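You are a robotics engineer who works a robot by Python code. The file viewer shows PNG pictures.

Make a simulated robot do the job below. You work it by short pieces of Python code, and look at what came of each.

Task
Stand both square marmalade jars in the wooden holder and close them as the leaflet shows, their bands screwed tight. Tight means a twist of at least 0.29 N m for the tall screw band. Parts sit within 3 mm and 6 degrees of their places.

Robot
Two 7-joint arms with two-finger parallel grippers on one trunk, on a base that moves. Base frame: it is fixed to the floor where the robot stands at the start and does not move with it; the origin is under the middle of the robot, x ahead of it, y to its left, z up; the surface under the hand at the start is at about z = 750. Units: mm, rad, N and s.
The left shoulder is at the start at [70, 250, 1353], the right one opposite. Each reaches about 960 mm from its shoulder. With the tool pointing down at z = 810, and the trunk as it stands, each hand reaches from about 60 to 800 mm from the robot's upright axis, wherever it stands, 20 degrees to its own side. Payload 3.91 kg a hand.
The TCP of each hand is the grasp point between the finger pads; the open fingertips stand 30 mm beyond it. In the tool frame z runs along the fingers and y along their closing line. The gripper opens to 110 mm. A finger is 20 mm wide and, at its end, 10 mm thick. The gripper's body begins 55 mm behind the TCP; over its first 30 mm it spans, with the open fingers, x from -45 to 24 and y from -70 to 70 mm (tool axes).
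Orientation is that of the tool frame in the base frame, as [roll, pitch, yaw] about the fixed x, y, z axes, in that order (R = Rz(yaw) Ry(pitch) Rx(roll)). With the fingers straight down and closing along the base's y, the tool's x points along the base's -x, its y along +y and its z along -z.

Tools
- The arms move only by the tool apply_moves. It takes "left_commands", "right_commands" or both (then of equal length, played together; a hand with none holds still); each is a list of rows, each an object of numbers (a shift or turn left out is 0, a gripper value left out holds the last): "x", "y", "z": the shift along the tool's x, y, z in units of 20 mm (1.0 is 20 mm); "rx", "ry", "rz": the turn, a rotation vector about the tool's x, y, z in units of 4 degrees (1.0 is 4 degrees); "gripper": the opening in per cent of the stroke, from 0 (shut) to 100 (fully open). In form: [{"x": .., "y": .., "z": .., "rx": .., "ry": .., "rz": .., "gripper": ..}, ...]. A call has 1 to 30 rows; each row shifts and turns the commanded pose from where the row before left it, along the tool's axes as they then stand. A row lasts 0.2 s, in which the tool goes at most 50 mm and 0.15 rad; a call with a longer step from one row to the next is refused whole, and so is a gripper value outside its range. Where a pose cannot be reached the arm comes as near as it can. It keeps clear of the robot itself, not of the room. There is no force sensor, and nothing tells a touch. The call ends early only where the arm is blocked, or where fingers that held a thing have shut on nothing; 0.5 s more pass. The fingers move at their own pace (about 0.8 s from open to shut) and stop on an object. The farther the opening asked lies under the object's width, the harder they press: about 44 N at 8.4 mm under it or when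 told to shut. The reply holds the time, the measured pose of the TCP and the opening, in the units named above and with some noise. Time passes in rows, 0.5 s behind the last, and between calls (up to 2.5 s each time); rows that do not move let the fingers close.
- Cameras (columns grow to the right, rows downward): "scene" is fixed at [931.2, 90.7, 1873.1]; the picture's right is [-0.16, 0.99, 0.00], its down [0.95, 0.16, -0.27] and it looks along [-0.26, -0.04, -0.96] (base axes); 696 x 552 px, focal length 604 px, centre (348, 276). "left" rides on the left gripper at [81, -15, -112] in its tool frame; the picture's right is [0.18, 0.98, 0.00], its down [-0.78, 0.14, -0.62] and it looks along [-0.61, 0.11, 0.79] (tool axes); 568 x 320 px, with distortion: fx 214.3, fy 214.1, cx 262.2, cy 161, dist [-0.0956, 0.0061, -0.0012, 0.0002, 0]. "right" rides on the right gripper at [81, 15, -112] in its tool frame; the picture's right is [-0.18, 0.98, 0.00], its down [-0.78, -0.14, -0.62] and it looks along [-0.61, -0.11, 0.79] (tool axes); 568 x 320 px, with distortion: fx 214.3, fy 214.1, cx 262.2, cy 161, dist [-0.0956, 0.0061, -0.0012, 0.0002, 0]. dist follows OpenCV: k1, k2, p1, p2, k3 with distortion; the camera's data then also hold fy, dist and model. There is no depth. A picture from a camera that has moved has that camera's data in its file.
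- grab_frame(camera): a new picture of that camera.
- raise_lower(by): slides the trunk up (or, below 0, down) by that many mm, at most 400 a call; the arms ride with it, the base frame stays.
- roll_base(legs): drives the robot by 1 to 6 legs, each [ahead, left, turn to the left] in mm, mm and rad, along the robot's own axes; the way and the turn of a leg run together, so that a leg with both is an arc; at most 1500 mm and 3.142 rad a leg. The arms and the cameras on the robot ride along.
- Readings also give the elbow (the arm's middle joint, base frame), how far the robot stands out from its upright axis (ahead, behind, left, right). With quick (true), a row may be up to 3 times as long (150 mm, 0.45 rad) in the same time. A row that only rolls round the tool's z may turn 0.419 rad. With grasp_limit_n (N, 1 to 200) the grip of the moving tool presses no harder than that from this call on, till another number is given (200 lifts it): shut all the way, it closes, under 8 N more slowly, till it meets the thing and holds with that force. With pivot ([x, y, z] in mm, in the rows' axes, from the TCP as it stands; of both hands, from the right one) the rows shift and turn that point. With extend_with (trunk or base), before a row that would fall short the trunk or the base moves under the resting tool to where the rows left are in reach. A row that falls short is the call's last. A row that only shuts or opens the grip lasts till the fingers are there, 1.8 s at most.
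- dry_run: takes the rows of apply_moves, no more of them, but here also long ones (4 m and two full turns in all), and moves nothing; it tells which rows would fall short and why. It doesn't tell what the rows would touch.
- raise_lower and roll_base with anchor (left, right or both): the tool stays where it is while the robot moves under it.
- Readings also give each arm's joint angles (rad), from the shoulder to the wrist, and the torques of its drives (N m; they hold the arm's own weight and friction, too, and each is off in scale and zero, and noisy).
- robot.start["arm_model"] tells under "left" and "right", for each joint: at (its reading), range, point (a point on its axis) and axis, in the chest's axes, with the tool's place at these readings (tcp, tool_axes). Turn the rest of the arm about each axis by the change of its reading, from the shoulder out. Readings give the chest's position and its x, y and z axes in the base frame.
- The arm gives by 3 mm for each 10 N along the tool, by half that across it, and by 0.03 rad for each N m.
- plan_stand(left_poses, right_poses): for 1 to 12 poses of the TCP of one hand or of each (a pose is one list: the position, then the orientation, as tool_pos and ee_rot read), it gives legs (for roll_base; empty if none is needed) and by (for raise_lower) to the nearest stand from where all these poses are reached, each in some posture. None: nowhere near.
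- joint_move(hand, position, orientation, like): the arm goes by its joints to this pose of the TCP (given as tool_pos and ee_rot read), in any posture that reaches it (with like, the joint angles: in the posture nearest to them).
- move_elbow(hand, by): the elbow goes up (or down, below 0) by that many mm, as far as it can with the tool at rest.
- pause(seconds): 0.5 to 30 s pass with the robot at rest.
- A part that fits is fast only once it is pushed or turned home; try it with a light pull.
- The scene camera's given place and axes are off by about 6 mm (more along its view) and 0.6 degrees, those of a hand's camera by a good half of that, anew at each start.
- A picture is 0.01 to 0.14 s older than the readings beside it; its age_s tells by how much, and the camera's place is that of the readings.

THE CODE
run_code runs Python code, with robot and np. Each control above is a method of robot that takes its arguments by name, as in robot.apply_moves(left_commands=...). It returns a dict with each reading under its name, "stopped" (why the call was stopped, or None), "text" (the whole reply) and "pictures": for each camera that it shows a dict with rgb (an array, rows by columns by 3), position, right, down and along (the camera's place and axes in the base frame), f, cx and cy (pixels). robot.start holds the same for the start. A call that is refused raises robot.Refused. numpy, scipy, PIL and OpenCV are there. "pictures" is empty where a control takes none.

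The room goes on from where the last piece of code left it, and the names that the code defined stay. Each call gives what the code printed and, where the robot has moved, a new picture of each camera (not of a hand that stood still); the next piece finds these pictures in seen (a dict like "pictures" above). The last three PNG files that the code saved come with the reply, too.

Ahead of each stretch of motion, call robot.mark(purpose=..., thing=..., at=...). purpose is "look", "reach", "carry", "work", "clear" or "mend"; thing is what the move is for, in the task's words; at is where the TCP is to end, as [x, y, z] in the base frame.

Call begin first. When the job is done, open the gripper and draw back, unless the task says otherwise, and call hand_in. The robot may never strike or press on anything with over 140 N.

Request:
begin()

```text
The code runs in /workdir/runs/start0.
time_s: 0.0
left_tool_pos: [460.0, 441.4, 1042.2]
left_ee_rot: [-3.141, -0.001, -3.141]
left_gripper_width: 110.2
left_joint angles: [0.475, 1.295, -0.649, 2.012, 1.281, -1.534, 0.593]
left_joint torques: [10.21, 18.96, 7.28, 1.74, -0.02, 0.02, 0.19]
left_elbow: [138.4, 633.7, 1252.3]
right_tool_pos: [469.0, -327.1, 1057.9]
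right_ee_rot: [3.141, -0.002, -3.141]
right_gripper_width: 109.8
right_joint angles: [0.651, 1.044, -0.759, 2.103, -1.948, 1.745, -2.295]
right_joint torques: [15.04, 10.84, 8.98, 2.32, 0.01, -0.03, -0.07]
right_elbow: [209.3, -588.9, 1190.9]
trunk travel left (down, up): [-788.0, 152.0]
robot x, y, heading: [-0.1, -1.8, -0.005]
stands out: [525.0, 290.0, 713.0, 674.0]
chest position: [3.5, 0.6, 1353.1]
chest axes: [[1.0, 0.0, -0.0027], [0.0, 1.0, -0.0003], [0.0027, 0.0003, 1.0]]
at 0 s; pictures: scene, right, left
```

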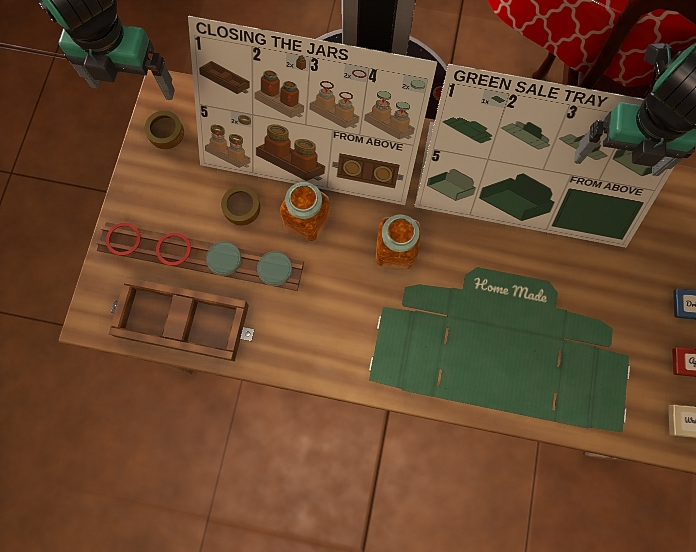

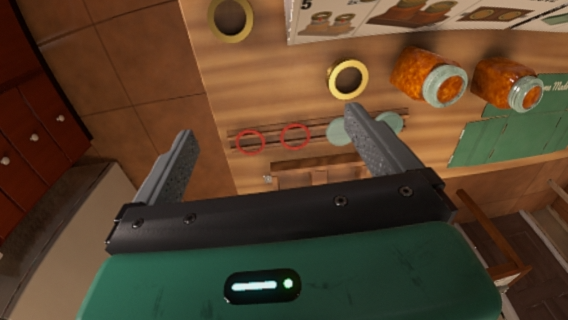

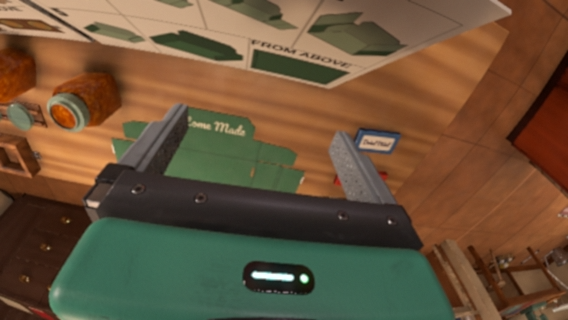

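```python
from PIL import Image
import cv2, os
print(os.getcwd())
S=robot.start
print(S.keys())
for k,v in S['pictures'].items():
    print(k,{a:(b if a!='rgb' else b.shape) for a,b in v.items()})
print(S['arm_model'])
def crop(p,box,name,s=4):
    im=Image.fromarray(p['rgb'] if isinstance(p,dict) else p).crop(box)
    im=im.resize((im.width*s,im.height*s),Image.LANCZOS); im.save(name)
sc=S['pictures']['scene']
crop(sc,(180,10,440,210),'a.png',5)
crop(sc,(80,170,440,380),'b.png',4)
print([m for m in dir(robot) if not m.startswith('_')])
```

```text
/workdir/runs/start0
dict_keys(['stopped', 'text', 'time_s', 'left_tool_pos', 'left_ee_rot', 'left_gripper_width', 'left_joint angles', 'left_joint torques', 'left_elbow', 'right_tool_pos', 'right_ee_rot', 'right_gripper_width', 'right_joint angles', 'right_joint torques', 'right_elbow', 'trunk travel left (down, up)', 'robot x, y, heading', 'stands out', 'chest position', 'chest axes', 'pictures', 'arm_model'])
scene {'position': array([ 931.2,   90.7, 1873.1]), 'right': array([-0.1618,  0.9868,  0.    ]), 'down': array([ 0.9511,  0.156 , -0.2668]), 'along': array([-0.2633, -0.0432, -0.9638]), 'f': 603.7, 'cx': 348.0, 'cy': 276.0, 'age_s': 0.036, 'rgb': (552, 696, 3)}
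right {'position': array([ 388.9, -313. , 1168.7]), 'right': array([1.791e-01, 9.838e-01, 3.000e-04]), 'down': array([ 0.7761, -0.1415,  0.6146]), 'along': array([ 0.6047, -0.1098, -0.7888]), 'f': 214.3, 'cx': 262.2, 'cy': 161.0, 'fy': 214.1, 'dist': array([-0.0956,  0.0061, -0.0012,  0.0002,  0.    ]), 'model': 'radial', 'age_s': 0.046, 'rgb': (320, 568, 3)}
left {'position': array([ 377.8,  426.5, 1155.8]), 'right': array([-1.770e-01,  9.842e-01,  6.000e-04]), 'down': array([0.7771, 0.1395, 0.6137]), 'along': array([ 0.604 ,  0.1091, -0.7895]), 'f': 214.3, 'cx': 262.2, 'cy': 161.0, 'fy': 214.1, 'dist': array([-0.0956,  0.0061, -0.0012,  0.0002,  0.    ]), 'model': 'radial', 'age_s': 0.037, 'rgb': (320, 568, 3)}
{'left': {'at': [0.4749, 1.29538, -0.64944, 2.01202, 1.2816, -1.53414, 0.59428], 'range': [[-1.15192, 2.96706], [-0.40143, 2.56563], [-2.56563, 2.56563], [0.03491, 2.51327], [-2.86234, 2.86234], [-2.00713, 2.00713], [-3.00197, 3.00197]], 'point': [[66.3, 174.0, 0.6], [66.3, 249.6, 0.6], [81.3, 365.1, -28.4], [135.8, 631.2, -98.9], [244.5, 581.0, -108.5], [452.8, 440.2, -116.9], [453.1, 440.2, -171.8]], 'axis': [[0.0, -1.0, -0.0003], [0.8881, -0.0001, 0.4597], [-0.125, -0.9624, 0.2412], [-0.1846, -0.2163, -0.9587], [-0.8281, 0.5596, 0.0332], [-0.56, -0.8285, -0.0027], [-0.0044, -0.0003, 1.0]], 'slides': [False, False, False, False, False, False, False], 'tcp': [453.6, 440.2, -306.8], 'tool_axes': [[-1.0, 0.0001, -0.0044], [0.0001, 1.0, 0.0003], [0.0044, 0.0003, -1.0]]}, 'right': {'at': [0.65101, 1.04336, -0.75904, 2.10347, -1.94866, 1.74533, -2.29563], 'range': [[-1.15192, 2.96706], [-0.40143, 2.56563], [-2.56563, 2.56563], [0.03491, 2.51327], [-2.86234, 2.86234], [-2.00713, 2.00713], [-3.00197, 3.00197]], 'point': [[66.3, -174.8, 0.5], [66.3, -250.4, 0.4], [103.1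, -354.1, -47.5], [207.5, -589.1, -160.1], [299.5, -513.2, -146.4], [463.6, -327.7, -102.0], [463.9, -327.7, -157.0]], 'axis': [[0.0, -1.0, -0.0003], [-0.7938, 0.0002, -0.6081], [0.3061, -0.864, -0.3998], [0.165, -0.3655, 0.9161], [0.6522, 0.7372, 0.1766], [-0.7485, 0.6631, -0.0033], [0.0045, 0.0001, -1.0]], 'slides': [False, False, False, False, False, False, False], 'tcp': [464.5, -327.7, -292.0], 'tool_axes': [[-1.0, 0.0, -0.0045], [0.0, 1.0, 0.0001], [0.0045, 0.0001, -1.0]]}}
['Refused', 'start']
at 0 s; pictures: a.png, b.png
```

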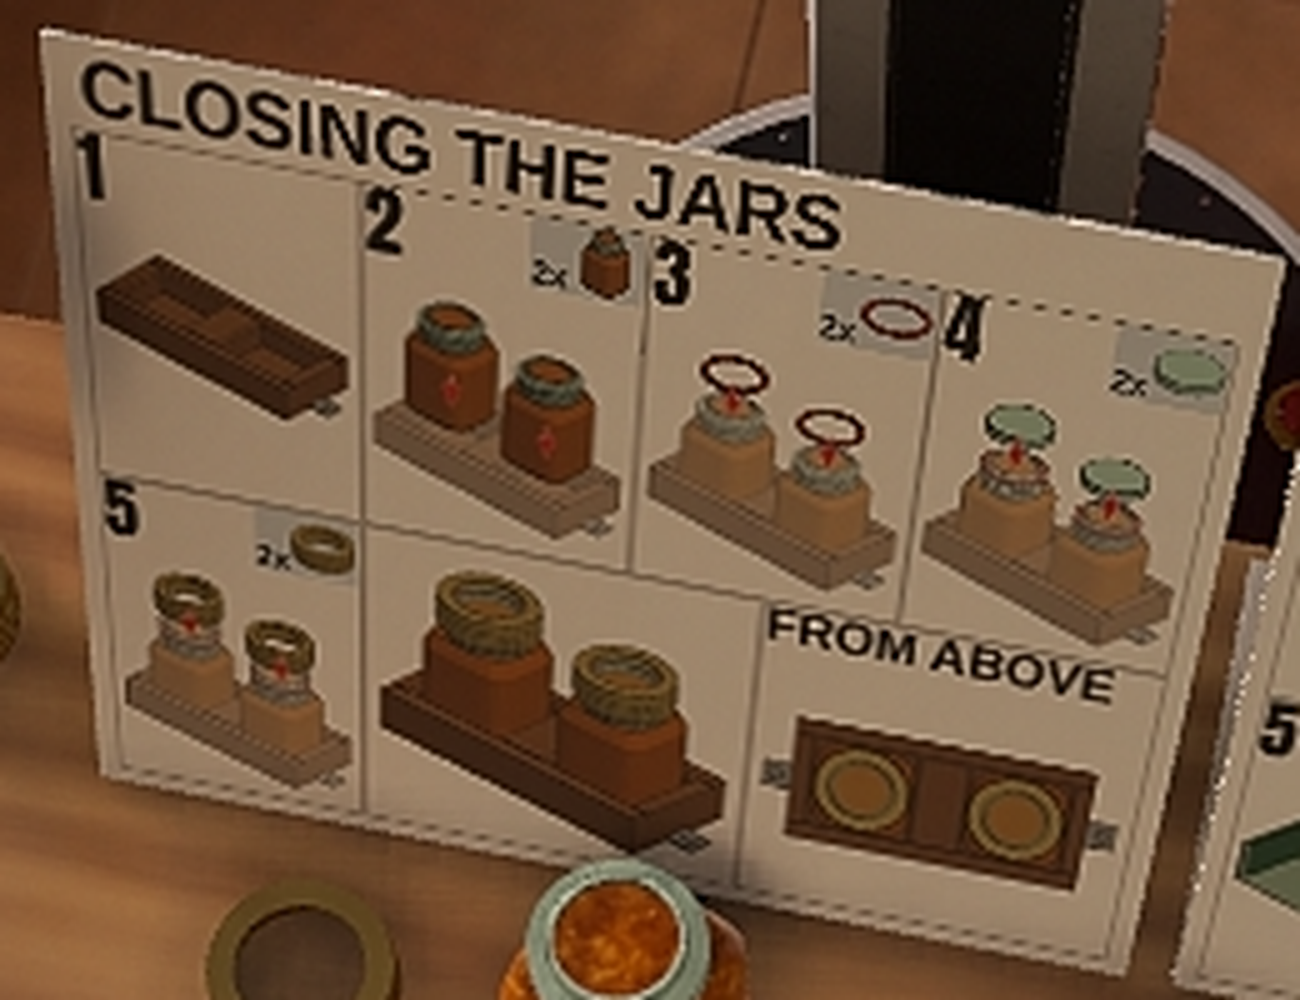

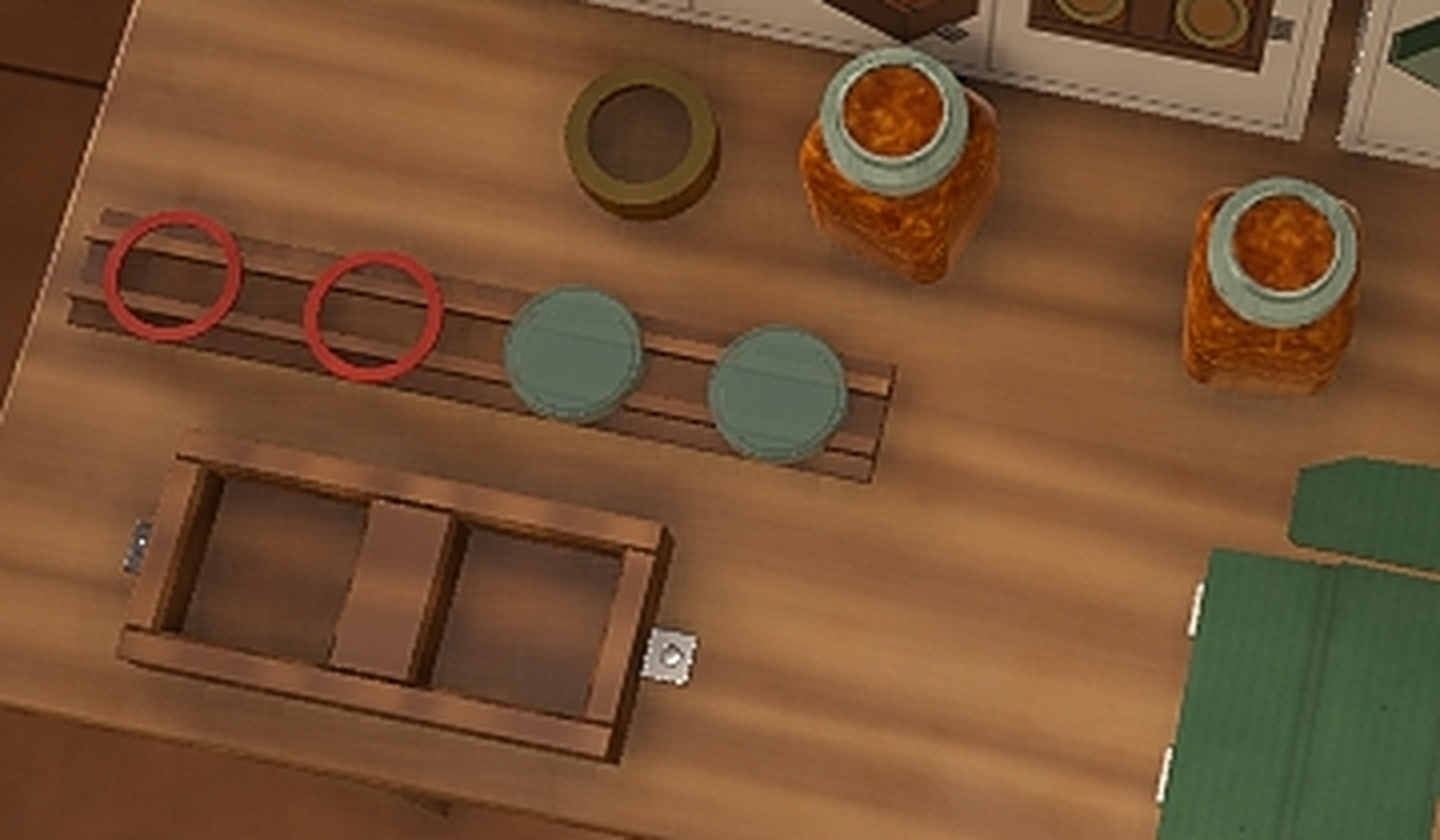

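```python
from scipy.spatial.transform import Rotation as Ro
from scipy.optimize import least_squares
def grab(cam,n=4):
    ps=[robot.grab_frame(camera=cam) for _ in range(n)]
    ps=[p['pictures'][cam] for p in ps]
    p=dict(ps[0]); p['rgb']=np.clip(np.mean([q['rgb'].astype(float) for q in ps],0)+.5,0,255).astype(np.uint8)
    for k in ('position','right','down','along'): p[k]=np.mean([q[k] for q in ps],0)
    return p
def Kof(p): return np.array([[p['f'],0,p['cx']],[0,p.get('fy',p['f']),p['cy']],[0,0,1.]])
def Rof(p):
    M=np.array([p['right'],p['down'],p['along']],float); u,s,vt=np.linalg.svd(M); return u@vt
def ray(p,uv):
    uv=np.array(uv,float).reshape(-1,1,2)
    d=np.array(p.get('dist',np.zeros(5)),float)
    n=cv2.undistortPointsIter(uv,Kof(p),d,None,None,(3,100,1e-9)).reshape(-1,2)
    v=np.c_[n,np.ones(len(n))]@Rof(p)
    return v/np.linalg.norm(v,axis=1)[:,None]
def onz(p,uv,z):
    v=ray(p,uv); o=np.array(p['position']); r=o+v*((z-o[2])/v[:,2])[:,None]
    return r[0] if len(r)==1 else r
def proj(p,X):
    X=np.array(X,float).reshape(-1,3); c=(X-p['position'])@Rof(p).T
    x=c[:,0]/c[:,2]; y=c[:,1]/c[:,2]; k1,k2,p1,p2,k3=p.get('dist',np.zeros(5))
    r2=x*x+y*y; f=1+k1*r2+k2*r2*r2+k3*r2**3
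    xd=x*f+2*p1*x*y+p2*(r2+2*x*x); yd=y*f+p1*(r2+2*y*y)+2*p2*x*y
    return np.c_[p['f']*xd+p['cx'],p.get('fy',p['f'])*yd+p['cy']]
def tri(obs):
    A=np.zeros((3,3));b=np.zeros(3)
    for p,uv in obs:
        v=ray(p,uv)[0];M=np.eye(3)-np.outer(v,v);A+=M;b+=M@p['position']
    X=np.linalg.solve(A,b)
    return X,[np.round(proj(p,X)[0]-uv,1) for p,uv in obs]
np.set_printoptions(precision=2,suppress=True,linewidth=150)
r=robot.grab_frame(camera='scene'); print(r['text']); print(r.keys())
sc0=grab('scene',8); r0=grab('right',8); l0=grab('left',8)
crop(r0,(190,0,568,210),'a.png',4)
crop(sc0,(120,90,440,290),'b.png',5)
crop(l0,(0,0,300,200),'c.png',4)
print(r0['position'],l0['position'])
```

```text
taken
dict_keys(['stopped', 'text', 'taken', 'pictures'])
[ 388.9 -313.  1168.7] [ 377.8  426.5 1155.8]
at 0 s; pictures: a.png, b.png, c.png
```

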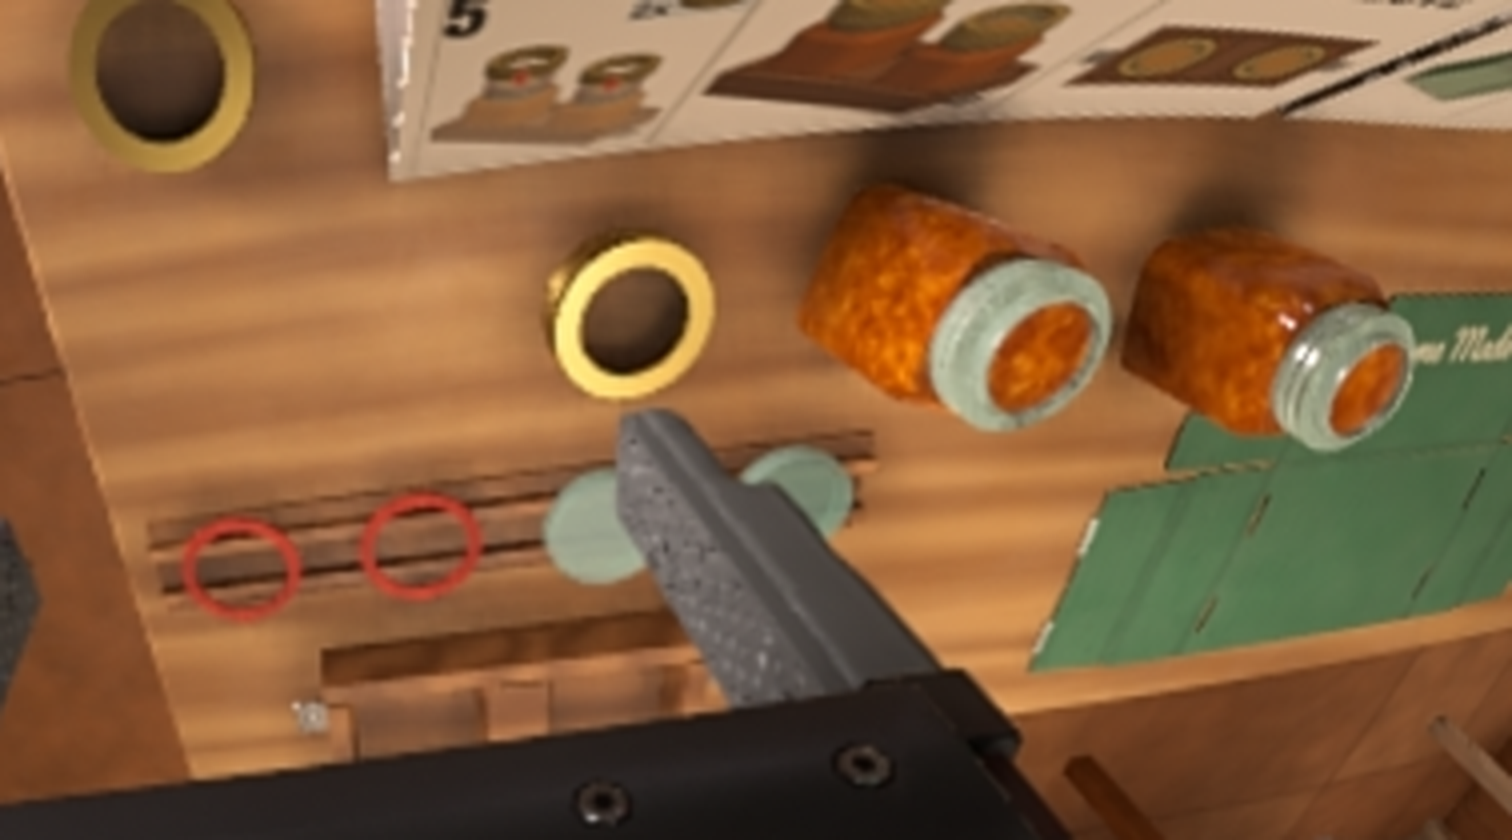

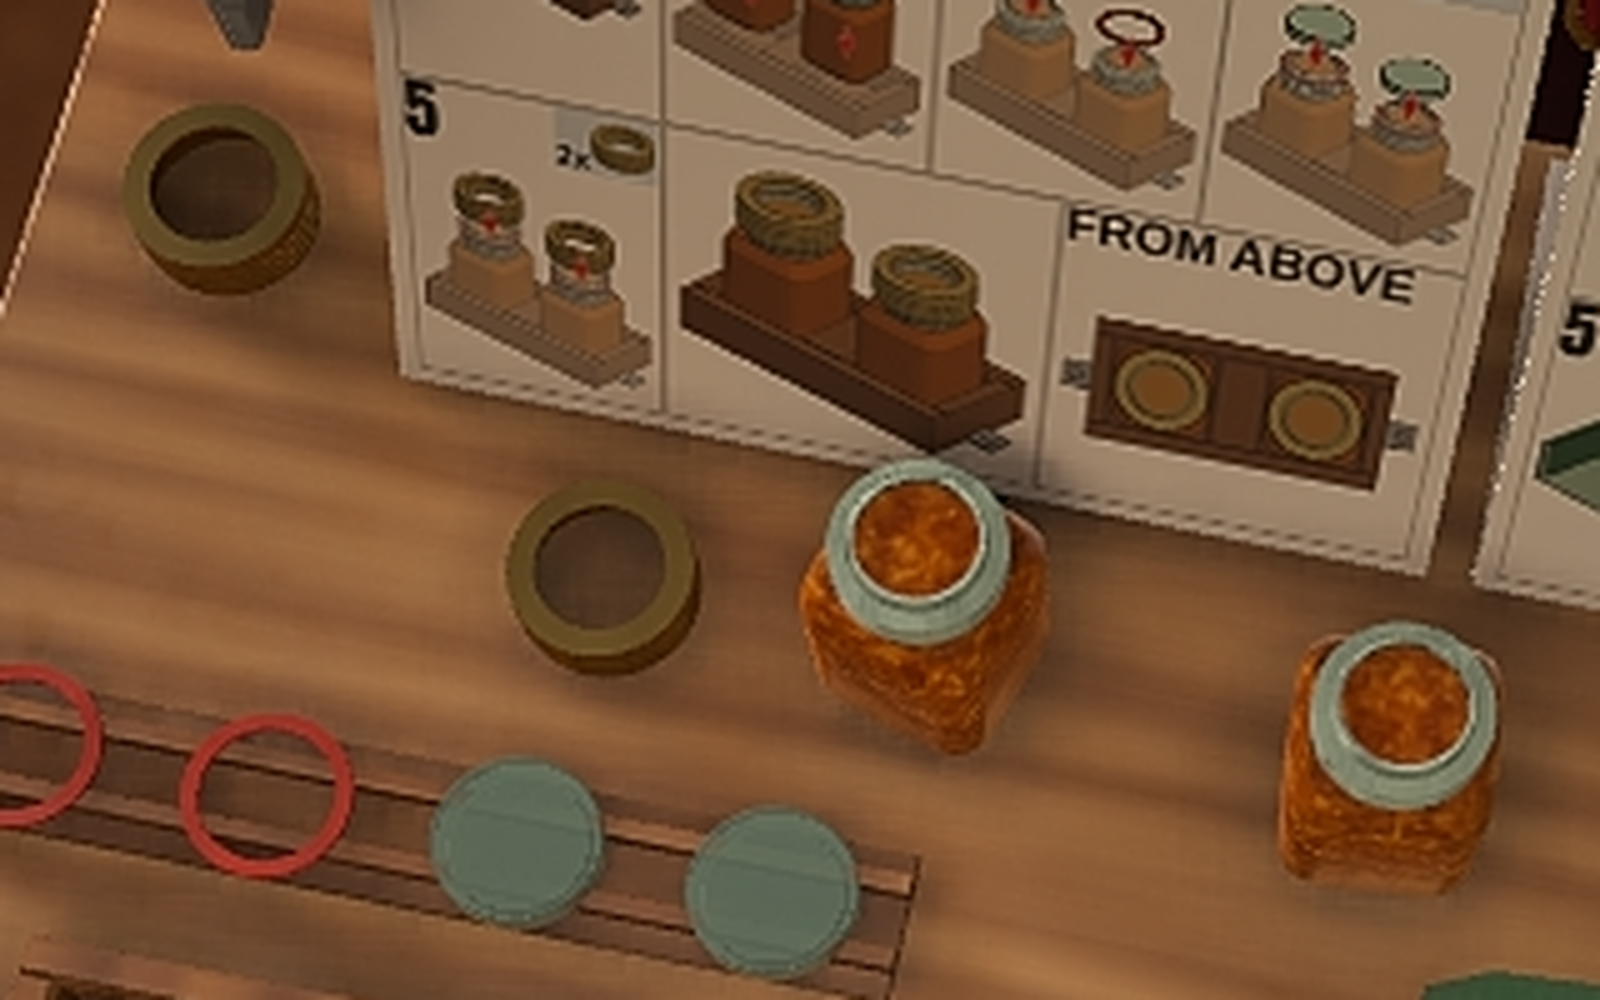

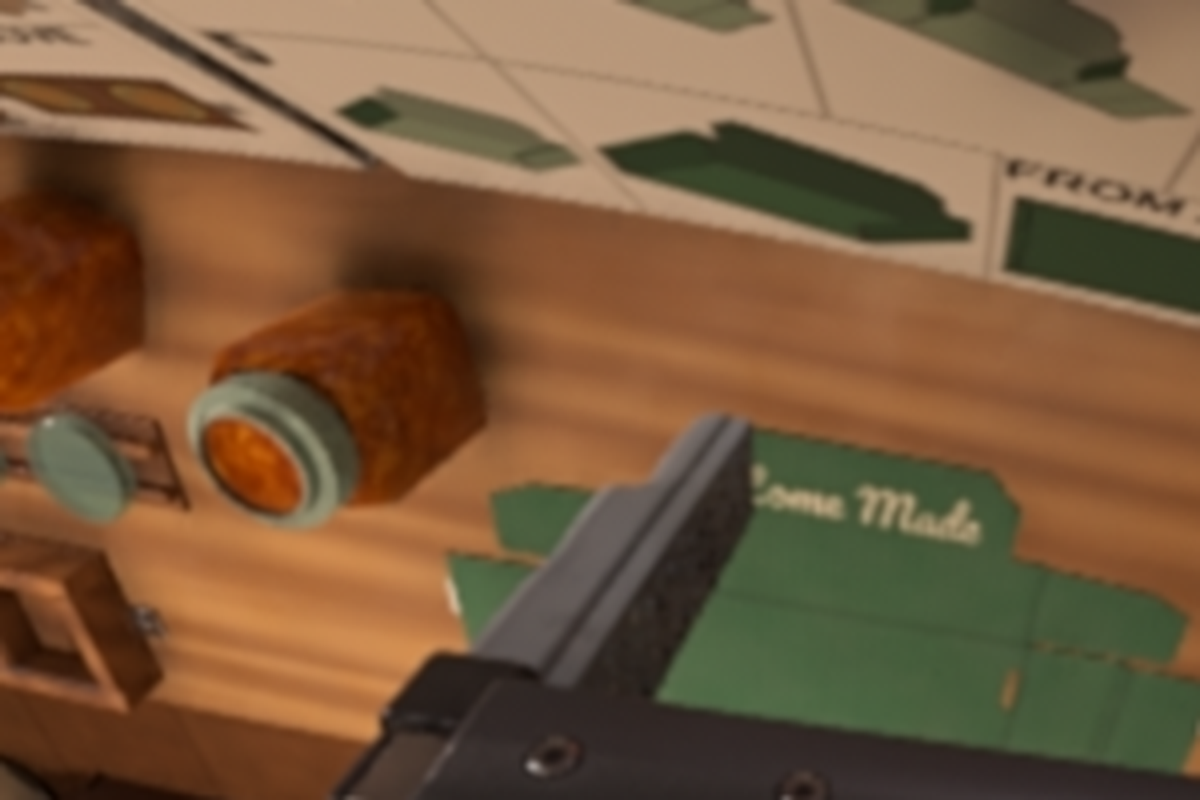

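```python
def cp(box,s): return lambda x,y:np.array([box[0]+x/s-.5,box[1]+y/s-.5])
A=cp((190,0),4);B=cp((120,90),5);C=cp((0,0),4);B0=cp((80,170),4);A0=cp((180,10),5)
pts={
'band1top':[(r0,A(634,317)),(sc0,B(600,567))],
'band2top':[(r0,A(160,70)),(sc0,B(214,185))],
'jarA top':[(r0,A(1043,360)),(sc0,B(917,537))],
'jarB top':[(r0,A(1370,390)),(sc0,B(1405,703)),(l0,C(252,466))],
'ring1':[(r0,A(241,568)),(sc0,B0(173,275))],
'ring2':[(r0,A(421,546)),(sc0,B0(374,316))],
'lid1':[(r0,A(603,526)),(sc0,B0(573,353))],
'lid2':[(sc0,B0(778,392)),(l0,C(78,466))],
'leaf bl':[(r0,A(392,181)),(sc0,B(402,376))],
'leaf br':[(r0,A(1282,112)),(sc0,B(1425,574)),(l0,C(368,166))],
'card c':[(r0,A(1031,670)),(sc0,(369.5,380))],
'card c2':[(r0,A(1107,492)),(sc0,B0(1213,549)),(l0,C(447,552))],
'holder c':[(r0,A(322,687)),(sc0,B0(187,430))],
'screwR':[(r0,A(311,715)),(sc0,B0(142,543))],
'screwL':[(sc0,B0(671,656)),(l0,C(147,620))],
'holder cfl':[(sc0,B0(607,756)),(l0,C(128,708))],
'holder cnl':[(sc0,B0(664,524)),(l0,C(67,580))],
}
for k,o in pts.items(): print(k,*tri(o))
for k,uv in {'tablecorner':(60,341),'t2':(145,70),'t3':(696,473)}.items(): print(k,onz(sc0,uv,750))
for z in (900,950,1000,1050): print(z,onz(sc0,[(188,16),(436,61),(449,65)],z))
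```

```text
band1top [ 525.15 -185.91  792.88] [array([-0.6,  0.6]), array([ 0.6, -0.3])]
band2top [ 398.39 -364.03  809.55] [array([-1.,  1.]), array([ 1. , -0.2])]
jarA top [529.43 -56.69 878.85] [array([ 0.4, -0.3]), array([-0.3,  0.2])]
jarB top [563.42 128.94 868.98] [array([-0.8, -0.8]), array([2.7, 2.8]), array([-4.4, -1.2])]
ring1 [ 628.93 -387.81  785.14] [array([-2. ,  1.3]), array([ 2.8, -0. ])]
ring2 [ 632.69 -290.82  783.97] [array([-1.4,  1. ]), array([ 1.9, -0.4])]
lid1 [ 635.79 -194.96  785.06] [array([-0.9,  0.7]), array([ 1.1, -0.4])]
lid2 [641.61 -95.89 768.47] [array([1.9, 3.3]), array([-3.1, -1.8])]
leaf bl [ 455.05 -283.25  782.35] [array([-0.3,  0.3]), array([ 0.3, -0.1])]
leaf br [468.46 136.33 768.48] [array([-3., -0.]), array([4.6, 1.2]), array([-4.7, -0.9])]
card c [813.43 113.47 760.6 ] [array([-1. ,  0.6]), array([ 1.3, -0.8])]
card c2 [678.19 121.71 754.54] [array([-0.6, -0.6]), array([3. , 2.3]), array([-3. , -0.7])]
holder c [ 705.41 -355.99  800.61] [array([-1.5,  1. ]), array([ 2.4, -0.1])]
screwR [ 755.07 -372.47  769.88] [array([-2.3,  1.5]), array([ 4. , -0.1])]
screwL [ 771.   -123.22  750.35] [array([2.1, 3.1]), array([-2.7, -1.3])]
holder cfl [ 824.46 -136.34  783.92] [array([2. , 2.8]), array([-2.3, -1.1])]
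holder cnl [ 716.99 -132.22  782.41] [array([2.4, 3.9]), array([-3.4, -1.8])]
tablecorner [ 836.51 -471.89  750.  ]
t2 [ 244.78 -460.39  750.  ]
t3 [881.8  706.92 750.  ]
900 [[ 209.   -335.63  900.  ]
 [ 230.48  141.24  900.  ]
 [ 235.05  166.05  900.  ]]
950 [[ 246.11 -313.72  950.  ]
 [ 266.48  138.64  950.  ]
 [ 270.82  162.17  950.  ]]
1000 [[ 283.22 -291.82 1000.  ]
 [ 302.49  136.05 1000.  ]
 [ 306.59  158.3  1000.  ]]
1050 [[ 320.33 -269.91 1050.  ]
 [ 338.49  133.45 1050.  ]
 [ 342.36  154.43 1050.  ]]
at 0 s; pictures: none, as the robot has not moved
```

```python
def Rdown(psi): # psi: yaw of hand, degrees, 0 = start orientation
    return Ro.from_euler('z',psi,degrees=True).as_matrix()@np.diag([-1.,1,-1])
def eul(R): return Ro.from_matrix(R).as_euler('xyz')
def row(p0,R0,p1,R1,g=None):
    d=R0.T@(np.array(p1,float)-p0)/20; w=np.degrees(Ro.from_matrix(R0.T@R1).as_rotvec())/4
    r=dict(x=d[0],y=d[1],z=d[2],rx=w[0],ry=w[1],rz=w[2]); r={k:float(v) for k,v in r.items() if abs(v)>1e-7}
    if g is not None: r['gripper']=float(g)
    return r or {'x':0.0}
P0=np.array(S['right_tool_pos']);R0=Rdown(0)
for tgt,psi in [((765,-305,830),2),((772,-183,830),2),((563,129,830),0),((398,-364,785),90)]:
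    print(robot.dry_run(right_commands=[row(P0,R0,tgt,Rdown(psi))])['text'])
poses=[list(p)+list(eul(Rdown(a))) for p,a in [((765,-305,830),2),((772,-183,830),2),((563,129,830),0),((398,-364,785),90),((772,-183,950),2),((630,-390,790),90)]]
print(robot.plan_stand(right_poses=poses)['text'])
print(onz(sc0,[B(800,600),B(962,752),B(1045,545),B(1010,515)],800))
crop(sc0,(265,170,435,280),'a.png',8)
crop(sc0,(0,0,230,150),'b.png',6)
crop(sc0,(520,20,696,200),'c.png',6)
```

```text
right hand would fall short: row 1 (row 1: joint 7 at its end (1 is at the shoulder); short by 11.0 mm and 0.0 rad; the last pose is in reach with the trunk moved by -50.0 mm; with extend_with the robot looks for a place from which the rows are in reach)
right hand would fall short: row 1 (row 1: joint 7 at its end (1 is at the shoulder); short by 10.0 mm and 0.0 rad; the last pose is in reach with the trunk moved by -50.0 mm; with extend_with the robot looks for a place from which the rows are in reach)
every row is in reach
right hand would fall short: row 1 (row 1: joint 3, 7 at its end (1 is at the shoulder); short by 85.0 mm and 0.489 rad; another posture of the arm reaches the last pose; with extend_with the robot looks for a place from which the rows are in reach)
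legs: [[150.0, 0.0, 0.0]]
by: -100.0
[[ 529.6  -107.22  800.  ]
 [ 579.68  -35.56  800.  ]
 [ 492.33  -19.07  800.  ]
 [ 482.3   -34.42  800.  ]]
at 0 s; pictures: scene, a.png, b.png, c.png
```

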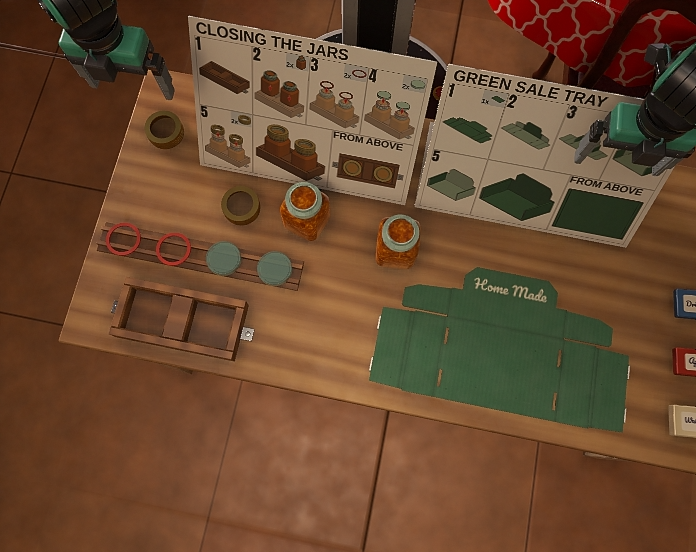

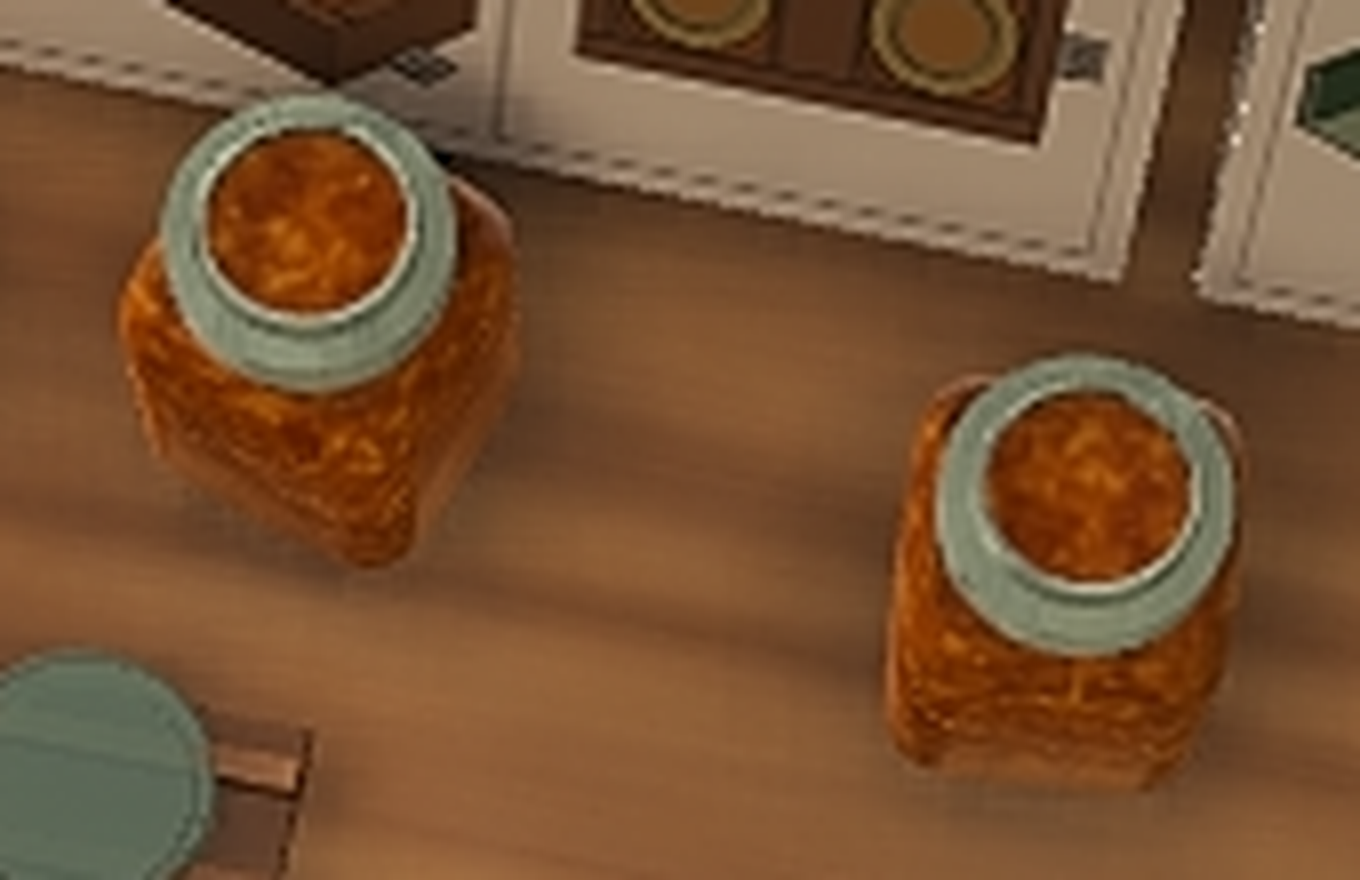

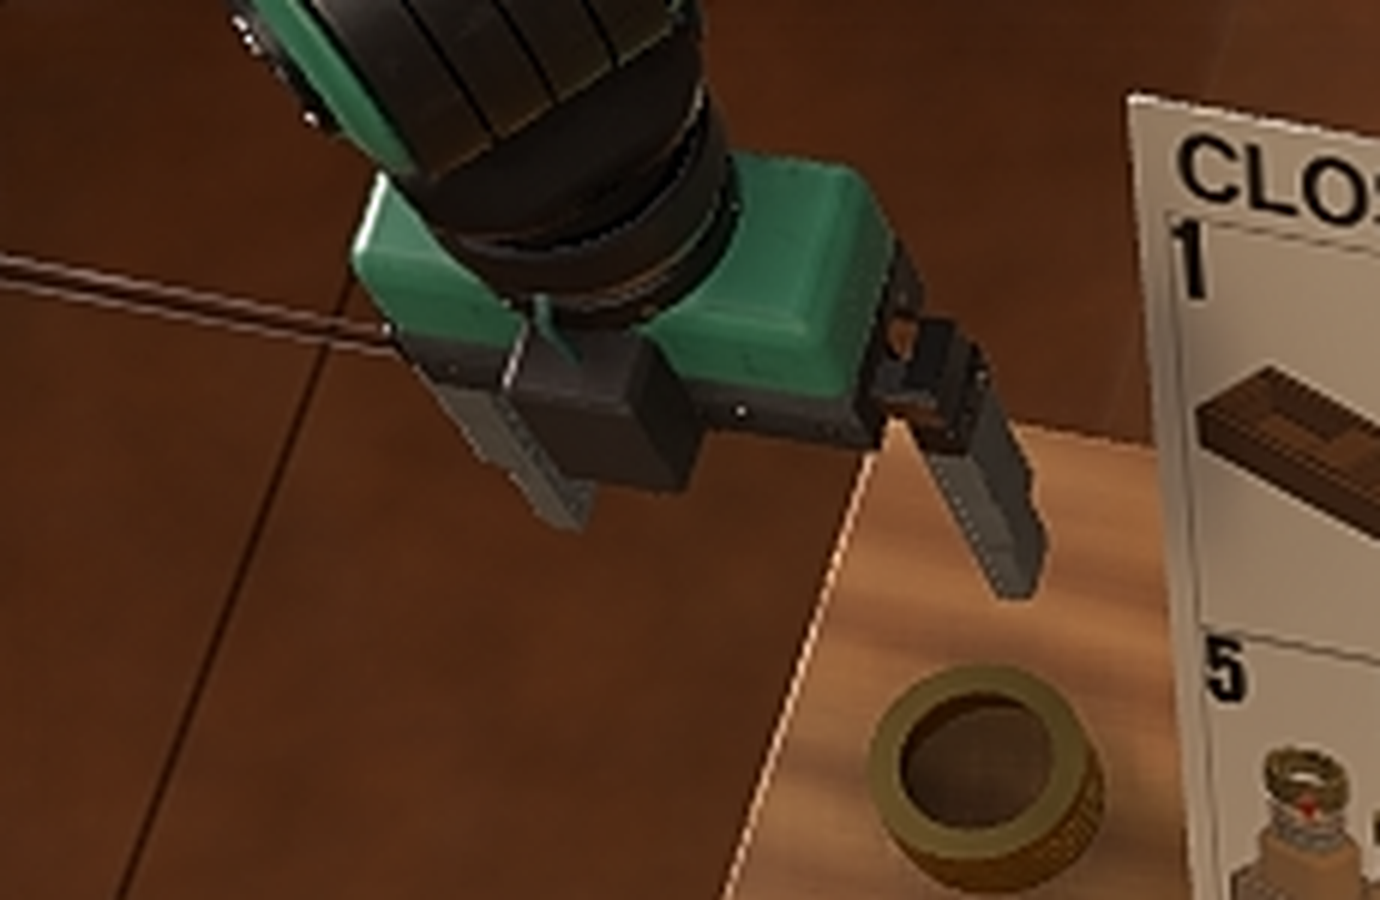

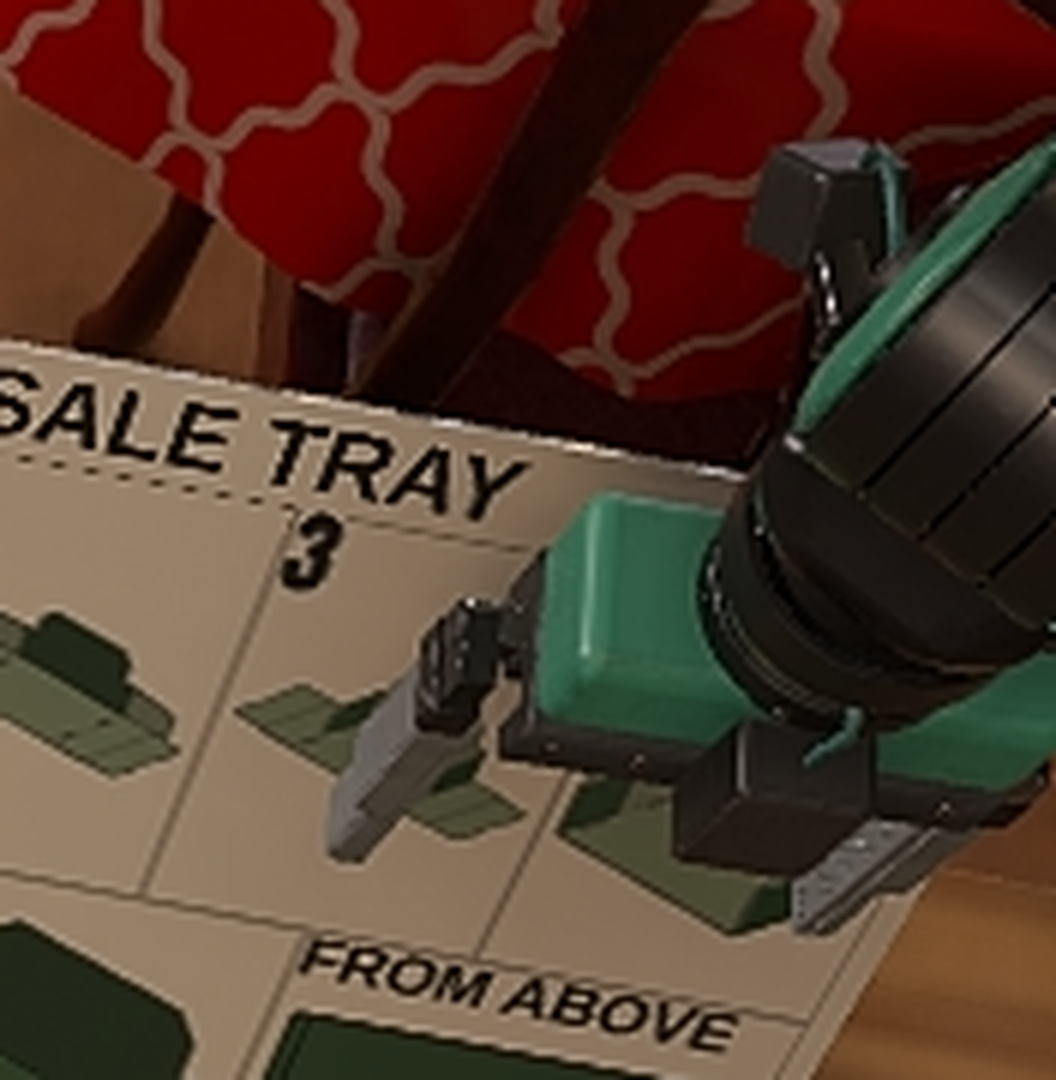

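```python
Aa=cp((265,170),8)
for a,b in [((160,470),(350,565)),((418,540),(520,360)),((935,770),(1145,790))]:
    q=onz(sc0,[Aa(*a),Aa(*b)],755); d=q[1]-q[0]; print(np.degrees(np.arctan2(d[1],d[0])))
LOG=[S]
def show(r):
    print('t',r['time_s'],'stop',r['stopped'],'pos',r['right_tool_pos'],'rot',r['right_ee_rot'],'w',r['right_gripper_width'])
    print(' q',r['right_joint angles'],'tau',r['right_joint torques'],'elbow',r['right_elbow'],'chest',r['chest position'])
robot.mark(purpose='reach',thing='first marmalade jar',at=[469,-327,938])
r=robot.raise_lower(by=-120,anchor='left'); LOG.append(r); print(r['text'])
r1=grab('right',6); sc1=grab('scene',6); l1=grab('left',4)
```

```text
71.71983862903248
161.72394883635454
93.63478438968353
time_s: 2.3
left_tool_pos: [460.1, 441.6, 1044.1]
left_ee_rot: [-3.141, -0.001, -3.141]
left_gripper_width: 110.2
left_joint angles: [0.674, 1.326, -0.548, 2.061, 1.466, -1.782, 0.62]
left_joint torques: [10.84, 16.69, 7.02, 0.38, 0.04, -0.05, 0.18]
left_elbow: [148.6, 637.7, 1160.3]
right_tool_pos: [469.6, -327.4, 939.7]
right_ee_rot: [3.141, -0.002, -3.141]
right_gripper_width: 109.8
right_joint angles: [0.656, 1.044, -0.761, 2.103, -1.946, 1.747, -2.293]
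right_joint torques: [15.66, 11.63, 8.53, 2.61, 0.15, -0.02, 0.02]
right_elbow: [211.0, -588.8, 1075.4]
trunk travel left (down, up): [-668.0, 272.0]
robot x, y, heading: [-0.1, -1.8, -0.005]
stands out: [526.0, 290.0, 717.0, 674.0]
chest position: [3.3, 1.0, 1231.5]
chest axes: [[1.0, 0.0, -0.0029], [0.0, 1.0, -0.0003], [0.0029, 0.0003, 1.0]]
at 2 s; pictures: scene, right
```

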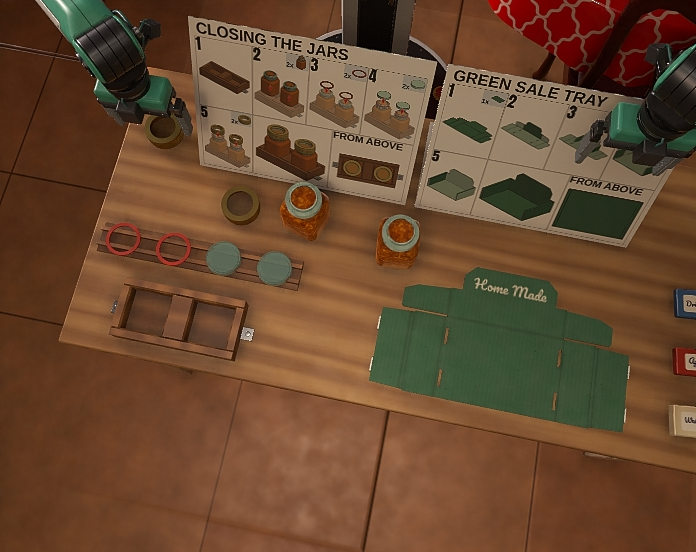

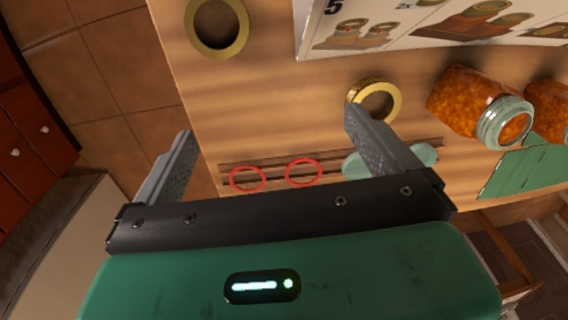

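```python
AM=S['arm_model']['right']
def fk(q,chest):
    R=np.eye(3);t=np.zeros(3);P=[];Ax=[]
    for i in range(7):
        p=np.array(AM['point'][i]);a=np.array(AM['axis'][i]);a=a/np.linalg.norm(a)
        P.append(R@p+t);Ax.append(R@a)
        Ri=Ro.from_rotvec(a*(q[i]-AM['at'][i])).as_matrix()
        t=R@(p-Ri@p)+t;R=R@Ri
    c=np.array(chest)
    return R@np.array(AM['tcp'])+t+c,R@np.array(AM['tool_axes']).T,np.array(P)+c,np.array(Ax)
def ik(q,p,R,chest,n=6):
    q=np.array(q,float)
    for _ in range(n):
        t,Rt,P,Ax=fk(q,chest)
        e=np.r_[(p-t)/1000,Ro.from_matrix(R@Rt.T).as_rotvec()]
        J=np.r_[np.cross(Ax,(t-P)/1000).T,Ax.T]
        q+=J.T@np.linalg.solve(J@J.T+1e-5*np.eye(6),e)
    return q
# leaflet top edge: intersect left camera ray with plane through the scene camera and the top edge
v=ray(sc0,[(449,65),(642,98)]);n=np.cross(v[0],v[1]);d=ray(l0,(511,13))[0]
print('top corner',l0['position']+d*((sc0['position']-l0['position'])@n/(d@n)))
LF=np.array([[455-158*b+0.03*a,-288+a,765+252*b] for a in np.arange(0,880,10) for b in np.linspace(0,1,31)])
def clear(P):
    o=[]
    for a,b in ((1,3),(3,5)):
        s=P[a]+np.linspace(0,1,21)[:,None]*(P[b]-P[a]); o.append(np.linalg.norm(s[:,None]-LF[None],axis=2).min())
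    return np.round(o)
def sim(r,wps,psi0):
    q=np.array(r['right_joint angles']);p=np.array(r['right_tool_pos']);a=psi0
    for p1,a1 in wps:
        m=np.array([1e9,1e9])
        for s in np.linspace(0,1,16)[1:]:
            q=ik(q,p+(np.array(p1)-p)*s,Rdown(a+(a1-a)*s),r['chest position']);P=fk(q,r['chest position'])[2];m=np.minimum(m,clear(P))
        p=np.array(p1,float);a=a1;print(p1,a1,q,P[3].round(),m)
sim(r,[((529,-57,940),-18),((529,-57,832),-18),((529,-57,890),-18),((765,-305,890),-88),((765,-305,832),-88),((765,-305,930),-88),((563,129,930),-86),((563,129,832),-86),((772,-183,890),-88),((630,-390,800),-88),((640,-96,800),-88),((525,-186,790),-30),((395,-370,790),0)],0)
print(onz(sc1,[(37,14),(62,0)],1130))
```

```text
top corner [ 345.    559.67 1035.  ]
(529, -57, 940) -18 [ 0.87  0.33 -0.98  1.81 -2.18  1.97 -1.68] [ 372. -364.  995.] [61. 86.]
(529, -57, 832) -18 [ 0.76  0.35 -1.07  1.69 -2.31  1.77 -1.76] [ 340. -370.  962.] [58. 50.]
(529, -57, 890) -18 [ 0.82  0.35 -1.02  1.76 -2.24  1.88 -1.72] [ 356. -369.  979.] [58. 51.]
(765, -305, 890) -88 [ 1.04  0.37 -0.72  0.88 -2.35  1.68 -1.36] [ 403. -382. 1055.] [64. 76.]
(765, -305, 832) -88 [ 1.    0.34 -0.74  0.77 -2.37  1.56 -1.4 ] [ 400. -368. 1040.] [ 89. 128.]
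(765, -305, 930) -88 [ 1.08  0.39 -0.71  0.93 -2.33  1.75 -1.34] [ 408. -388. 1068.] [ 91. 130.]
(563, 129, 930) -86 [ 0.89 -0.16 -0.93  1.33 -2.49  1.96 -0.58] [ 381. -168.  994.] [31. 56.]
(563, 129, 832) -86 [ 0.79 -0.15 -1.    1.21 -2.55  1.77 -0.63] [ 358. -175.  965.] [ 2. 22.]
(772, -183, 890) -88 [ 1.08  0.19 -0.79  0.82 -2.37  1.67 -1.21] [ 425. -312. 1059.] [ 6. 27.]
(630, -390, 800) -88 [ 0.65  0.69 -0.67  1.35 -2.25  1.6  -1.28] [ 275. -495.  992.] [ 80. 118.]
(640, -96, 800) -88 [ 0.76  0.23 -0.85  1.3  -2.45  1.7  -0.9 ] [ 351. -326.  957.] [23. 38.]
(525, -186, 790) -30 [ 0.65  0.62 -1.01  1.75 -2.28  1.63 -1.72] [ 283. -467.  972.] [32. 43.]
(395, -370, 790) 0 [ 0.43  1.21 -1.    2.07 -2.14  1.29 -2.31] [ 145. -618. 1094.] [152.  81.]
[[ 411.84 -451.96 1130.  ]
 [ 382.63 -423.06 1130.  ]]
at 2 s; pictures: none, as the robot has not moved
```

```python
LF=np.array([[455-160*b+0.03*a,-288+a,765+260*b] for a in np.arange(0,880,10) for b in np.linspace(0,1,31)])
def elbow_to(r,z):
    q=np.array(r['right_joint angles']);c=r['chest position'];p,R,_,_=fk(q,c)
    f=lambda q:(lambda t,Rt,P,A:np.r_[t-p,300*Ro.from_matrix(R@Rt.T).as_rotvec(),P[3,2]-z])(*fk(q,c))
    s=least_squares(f,q);r2=dict(r);r2['right_joint angles']=s.x;print('elbow',z,s.x,s.cost);return r2
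W=[((529,-57,940),-18),((529,-57,832),-18),((529,-57,890),-18),((765,-305,890),-88),((765,-305,832),-88),((765,-305,930),-88),((563,129,930),-86),((563,129,832),-86),((772,-183,890),-88),((630,-390,800),-88),((640,-96,800),-88),((525,-186,790),-30),((395,-370,790),0)]
for z in (1200,1260,1320): sim(elbow_to(r,z),W,0)
d=robot.dry_run(right_commands=[row(np.array(r['right_tool_pos']),R0,(563,129,832),Rdown(-86))]);print({k:v for k,v in d.items() if k!='pictures'})
```

```text
elbow 1200 [ 1.39  1.17 -1.66  2.1  -1.76  1.39 -2.19] 1.3357435990514073e-24
(529, -57, 940) -18 [ 1.38  0.47 -1.61  1.81 -1.76  1.49 -1.48] [ 429. -412. 1164.] [177. 193.]
(529, -57, 832) -18 [ 1.24  0.43 -1.71  1.69 -1.9   1.35 -1.51] [ 420. -400. 1111.] [141. 165.]
(529, -57, 890) -18 [ 1.32  0.46 -1.66  1.76 -1.83  1.42 -1.49] [ 426. -408. 1139.] [142. 167.]
(765, -305, 890) -88 [ 1.33  0.5  -1.52  0.88 -1.69  1.39 -1.22] [ 421. -423. 1148.] [164. 192.]
(765, -305, 832) -88 [ 1.26  0.45 -1.53  0.77 -1.7   1.31 -1.27] [ 422. -404. 1120.] [148. 197.]
(765, -305, 930) -88 [ 1.38  0.52 -1.51  0.93 -1.68  1.45 -1.2 ] [ 420. -432. 1167.] [151. 200.]
(563, 129, 930) -86 [ 1.35 -0.01 -1.57  1.33 -1.79  1.52 -0.3 ] [ 460. -226. 1144.] [152. 202.]
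(563, 129, 832) -86 [ 1.22 -0.04 -1.66  1.21 -1.87  1.39 -0.35] [ 444. -214. 1095.] [117. 162.]
(772, -183, 890) -88 [ 1.35  0.3  -1.55  0.82 -1.7   1.4  -1.08] [ 448. -350. 1147.] [120. 167.]
(630, -390, 800) -88 [ 1.17  0.87 -1.59  1.35 -1.76  1.2  -1.09] [ 321. -543. 1126.] [156. 205.]
(640, -96, 800) -88 [ 1.19  0.38 -1.62  1.3  -1.86  1.31 -0.64] [ 422. -378. 1093.] [123. 169.]
(525, -186, 790) -30 [ 1.21  0.7  -1.78  1.75 -1.94  1.21 -1.47] [ 367. -492. 1118.] [126. 149.]
(395, -370, 790) 0 [ 1.23  1.24 -1.94  2.07 -2.05  1.04 -2.16] [ 206. -622. 1176.] [188.  95.]
elbow 1260 [ 1.77  1.12 -2.11  2.1  -1.68  1.22 -2.16] 1.1662528425779616e-25
(529, -57, 940) -18 [ 1.65  0.42 -1.95  1.81 -1.57  1.22 -1.45] [ 442. -394. 1257.] [225. 204.]
(529, -57, 832) -18 [ 1.49  0.36 -2.04  1.69 -1.72  1.09 -1.45] [ 448. -375. 1194.] [188. 192.]
(529, -57, 890) -18 [ 1.58  0.39 -1.99  1.76 -1.64  1.16 -1.44] [ 446. -386. 1229.] [189. 194.]
(765, -305, 890) -88 [ 1.49  0.48 -1.92  0.88 -1.37  1.23 -1.23] [ 432. -417. 1198.] [197. 235.]
(765, -305, 832) -88 [ 1.4   0.43 -1.92  0.77 -1.37  1.17 -1.27] [ 435. -398. 1163.] [173. 225.]
(765, -305, 930) -88 [ 1.56  0.5  -1.92  0.93 -1.36  1.28 -1.21] [ 429. -425. 1221.] [176. 229.]
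(563, 129, 930) -86 [ 1.6  -0.05 -1.91  1.33 -1.46  1.24 -0.29] [ 468. -210. 1236.] [210. 262.]
(563, 129, 832) -86 [ 1.45 -0.1  -2.    1.21 -1.54  1.14 -0.31] [ 462. -192. 1176.] [173. 216.]
(772, -183, 890) -88 [ 1.49  0.28 -1.92  0.82 -1.37  1.25 -1.08] [ 457. -342. 1194.] [176. 225.]
(630, -390, 800) -88 [ 1.45  0.83 -2.05  1.35 -1.53  1.   -1.07] [ 351. -531. 1188.] [187. 243.]
(640, -96, 800) -88 [ 1.42  0.32 -2.01  1.3  -1.58  1.07 -0.6 ] [ 449. -359. 1168.] [170. 219.]
(525, -186, 790) -30 [ 1.49  0.6  -2.17  1.75 -1.78  0.96 -1.39] [ 406. -463. 1195.] [172. 170.]
(395, -370, 790) 0 [ 1.64  1.13 -2.45  2.07 -2.01  0.86 -2.05] [ 253. -605. 1229.] [211.  95.]
elbow 1320 [ 2.04  1.01 -2.46  2.1  -1.6   1.03 -2.15] 4.815571671499223e-26
(529, -57, 940) -18 [ 1.84  0.32 -2.18  1.81 -1.42  1.01 -1.47] [ 443. -361. 1323.] [255. 207.]
(529, -57, 832) -18 [ 1.66  0.26 -2.27  1.69 -1.56  0.89 -1.43] [ 460. -337. 1255.] [220. 192.]
(529, -57, 890) -18 [ 1.76  0.29 -2.23  1.76 -1.48  0.95 -1.45] [ 452. -350. 1293.] [222. 194.]
(765, -305, 890) -88 [ 1.6   0.43 -2.2   0.88 -1.12  1.13 -1.27] [ 441. -401. 1231.] [212. 236.]
(765, -305, 832) -88 [ 1.49  0.38 -2.2   0.77 -1.12  1.07 -1.31] [ 445. -384. 1191.] [187. 243.]
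(765, -305, 930) -88 [ 1.67  0.45 -2.2   0.93 -1.12  1.17 -1.25] [ 436. -409. 1256.] [190. 247.]
(563, 129, 930) -86 [ 1.77 -0.14 -2.16  1.33 -1.18  1.04 -0.34] [ 458. -177. 1300.] [231. 267.]
(563, 129, 832) -86 [ 1.6  -0.19 -2.26  1.21 -1.25  0.95 -0.35] [ 459. -157. 1233.] [208. 216.]
(772, -183, 890) -88 [ 1.58  0.23 -2.19  0.82 -1.11  1.14 -1.12] [ 463. -326. 1225.] [203. 230.]
(630, -390, 800) -88 [ 1.62  0.73 -2.37  1.35 -1.32  0.84 -1.1 ] [ 376. -507. 1233.] [206. 267.]
(640, -96, 800) -88 [ 1.58  0.23 -2.3   1.3  -1.32  0.88 -0.63] [ 463. -324. 1222.] [201. 251.]
(525, -186, 790) -30 [ 1.67  0.47 -2.44  1.75 -1.63  0.74 -1.35] [ 432. -418. 1254.] [203. 170.]
(395, -370, 790) 0 [ 1.87  0.89 -2.84  2.07 -2.    0.59 -1.86] [ 320. -556. 1291.] [230.  95.]
{'stopped': None, 'text': 'every row is in reach', 'every row is in reach': ''}
at 2 s; pictures: scene
```

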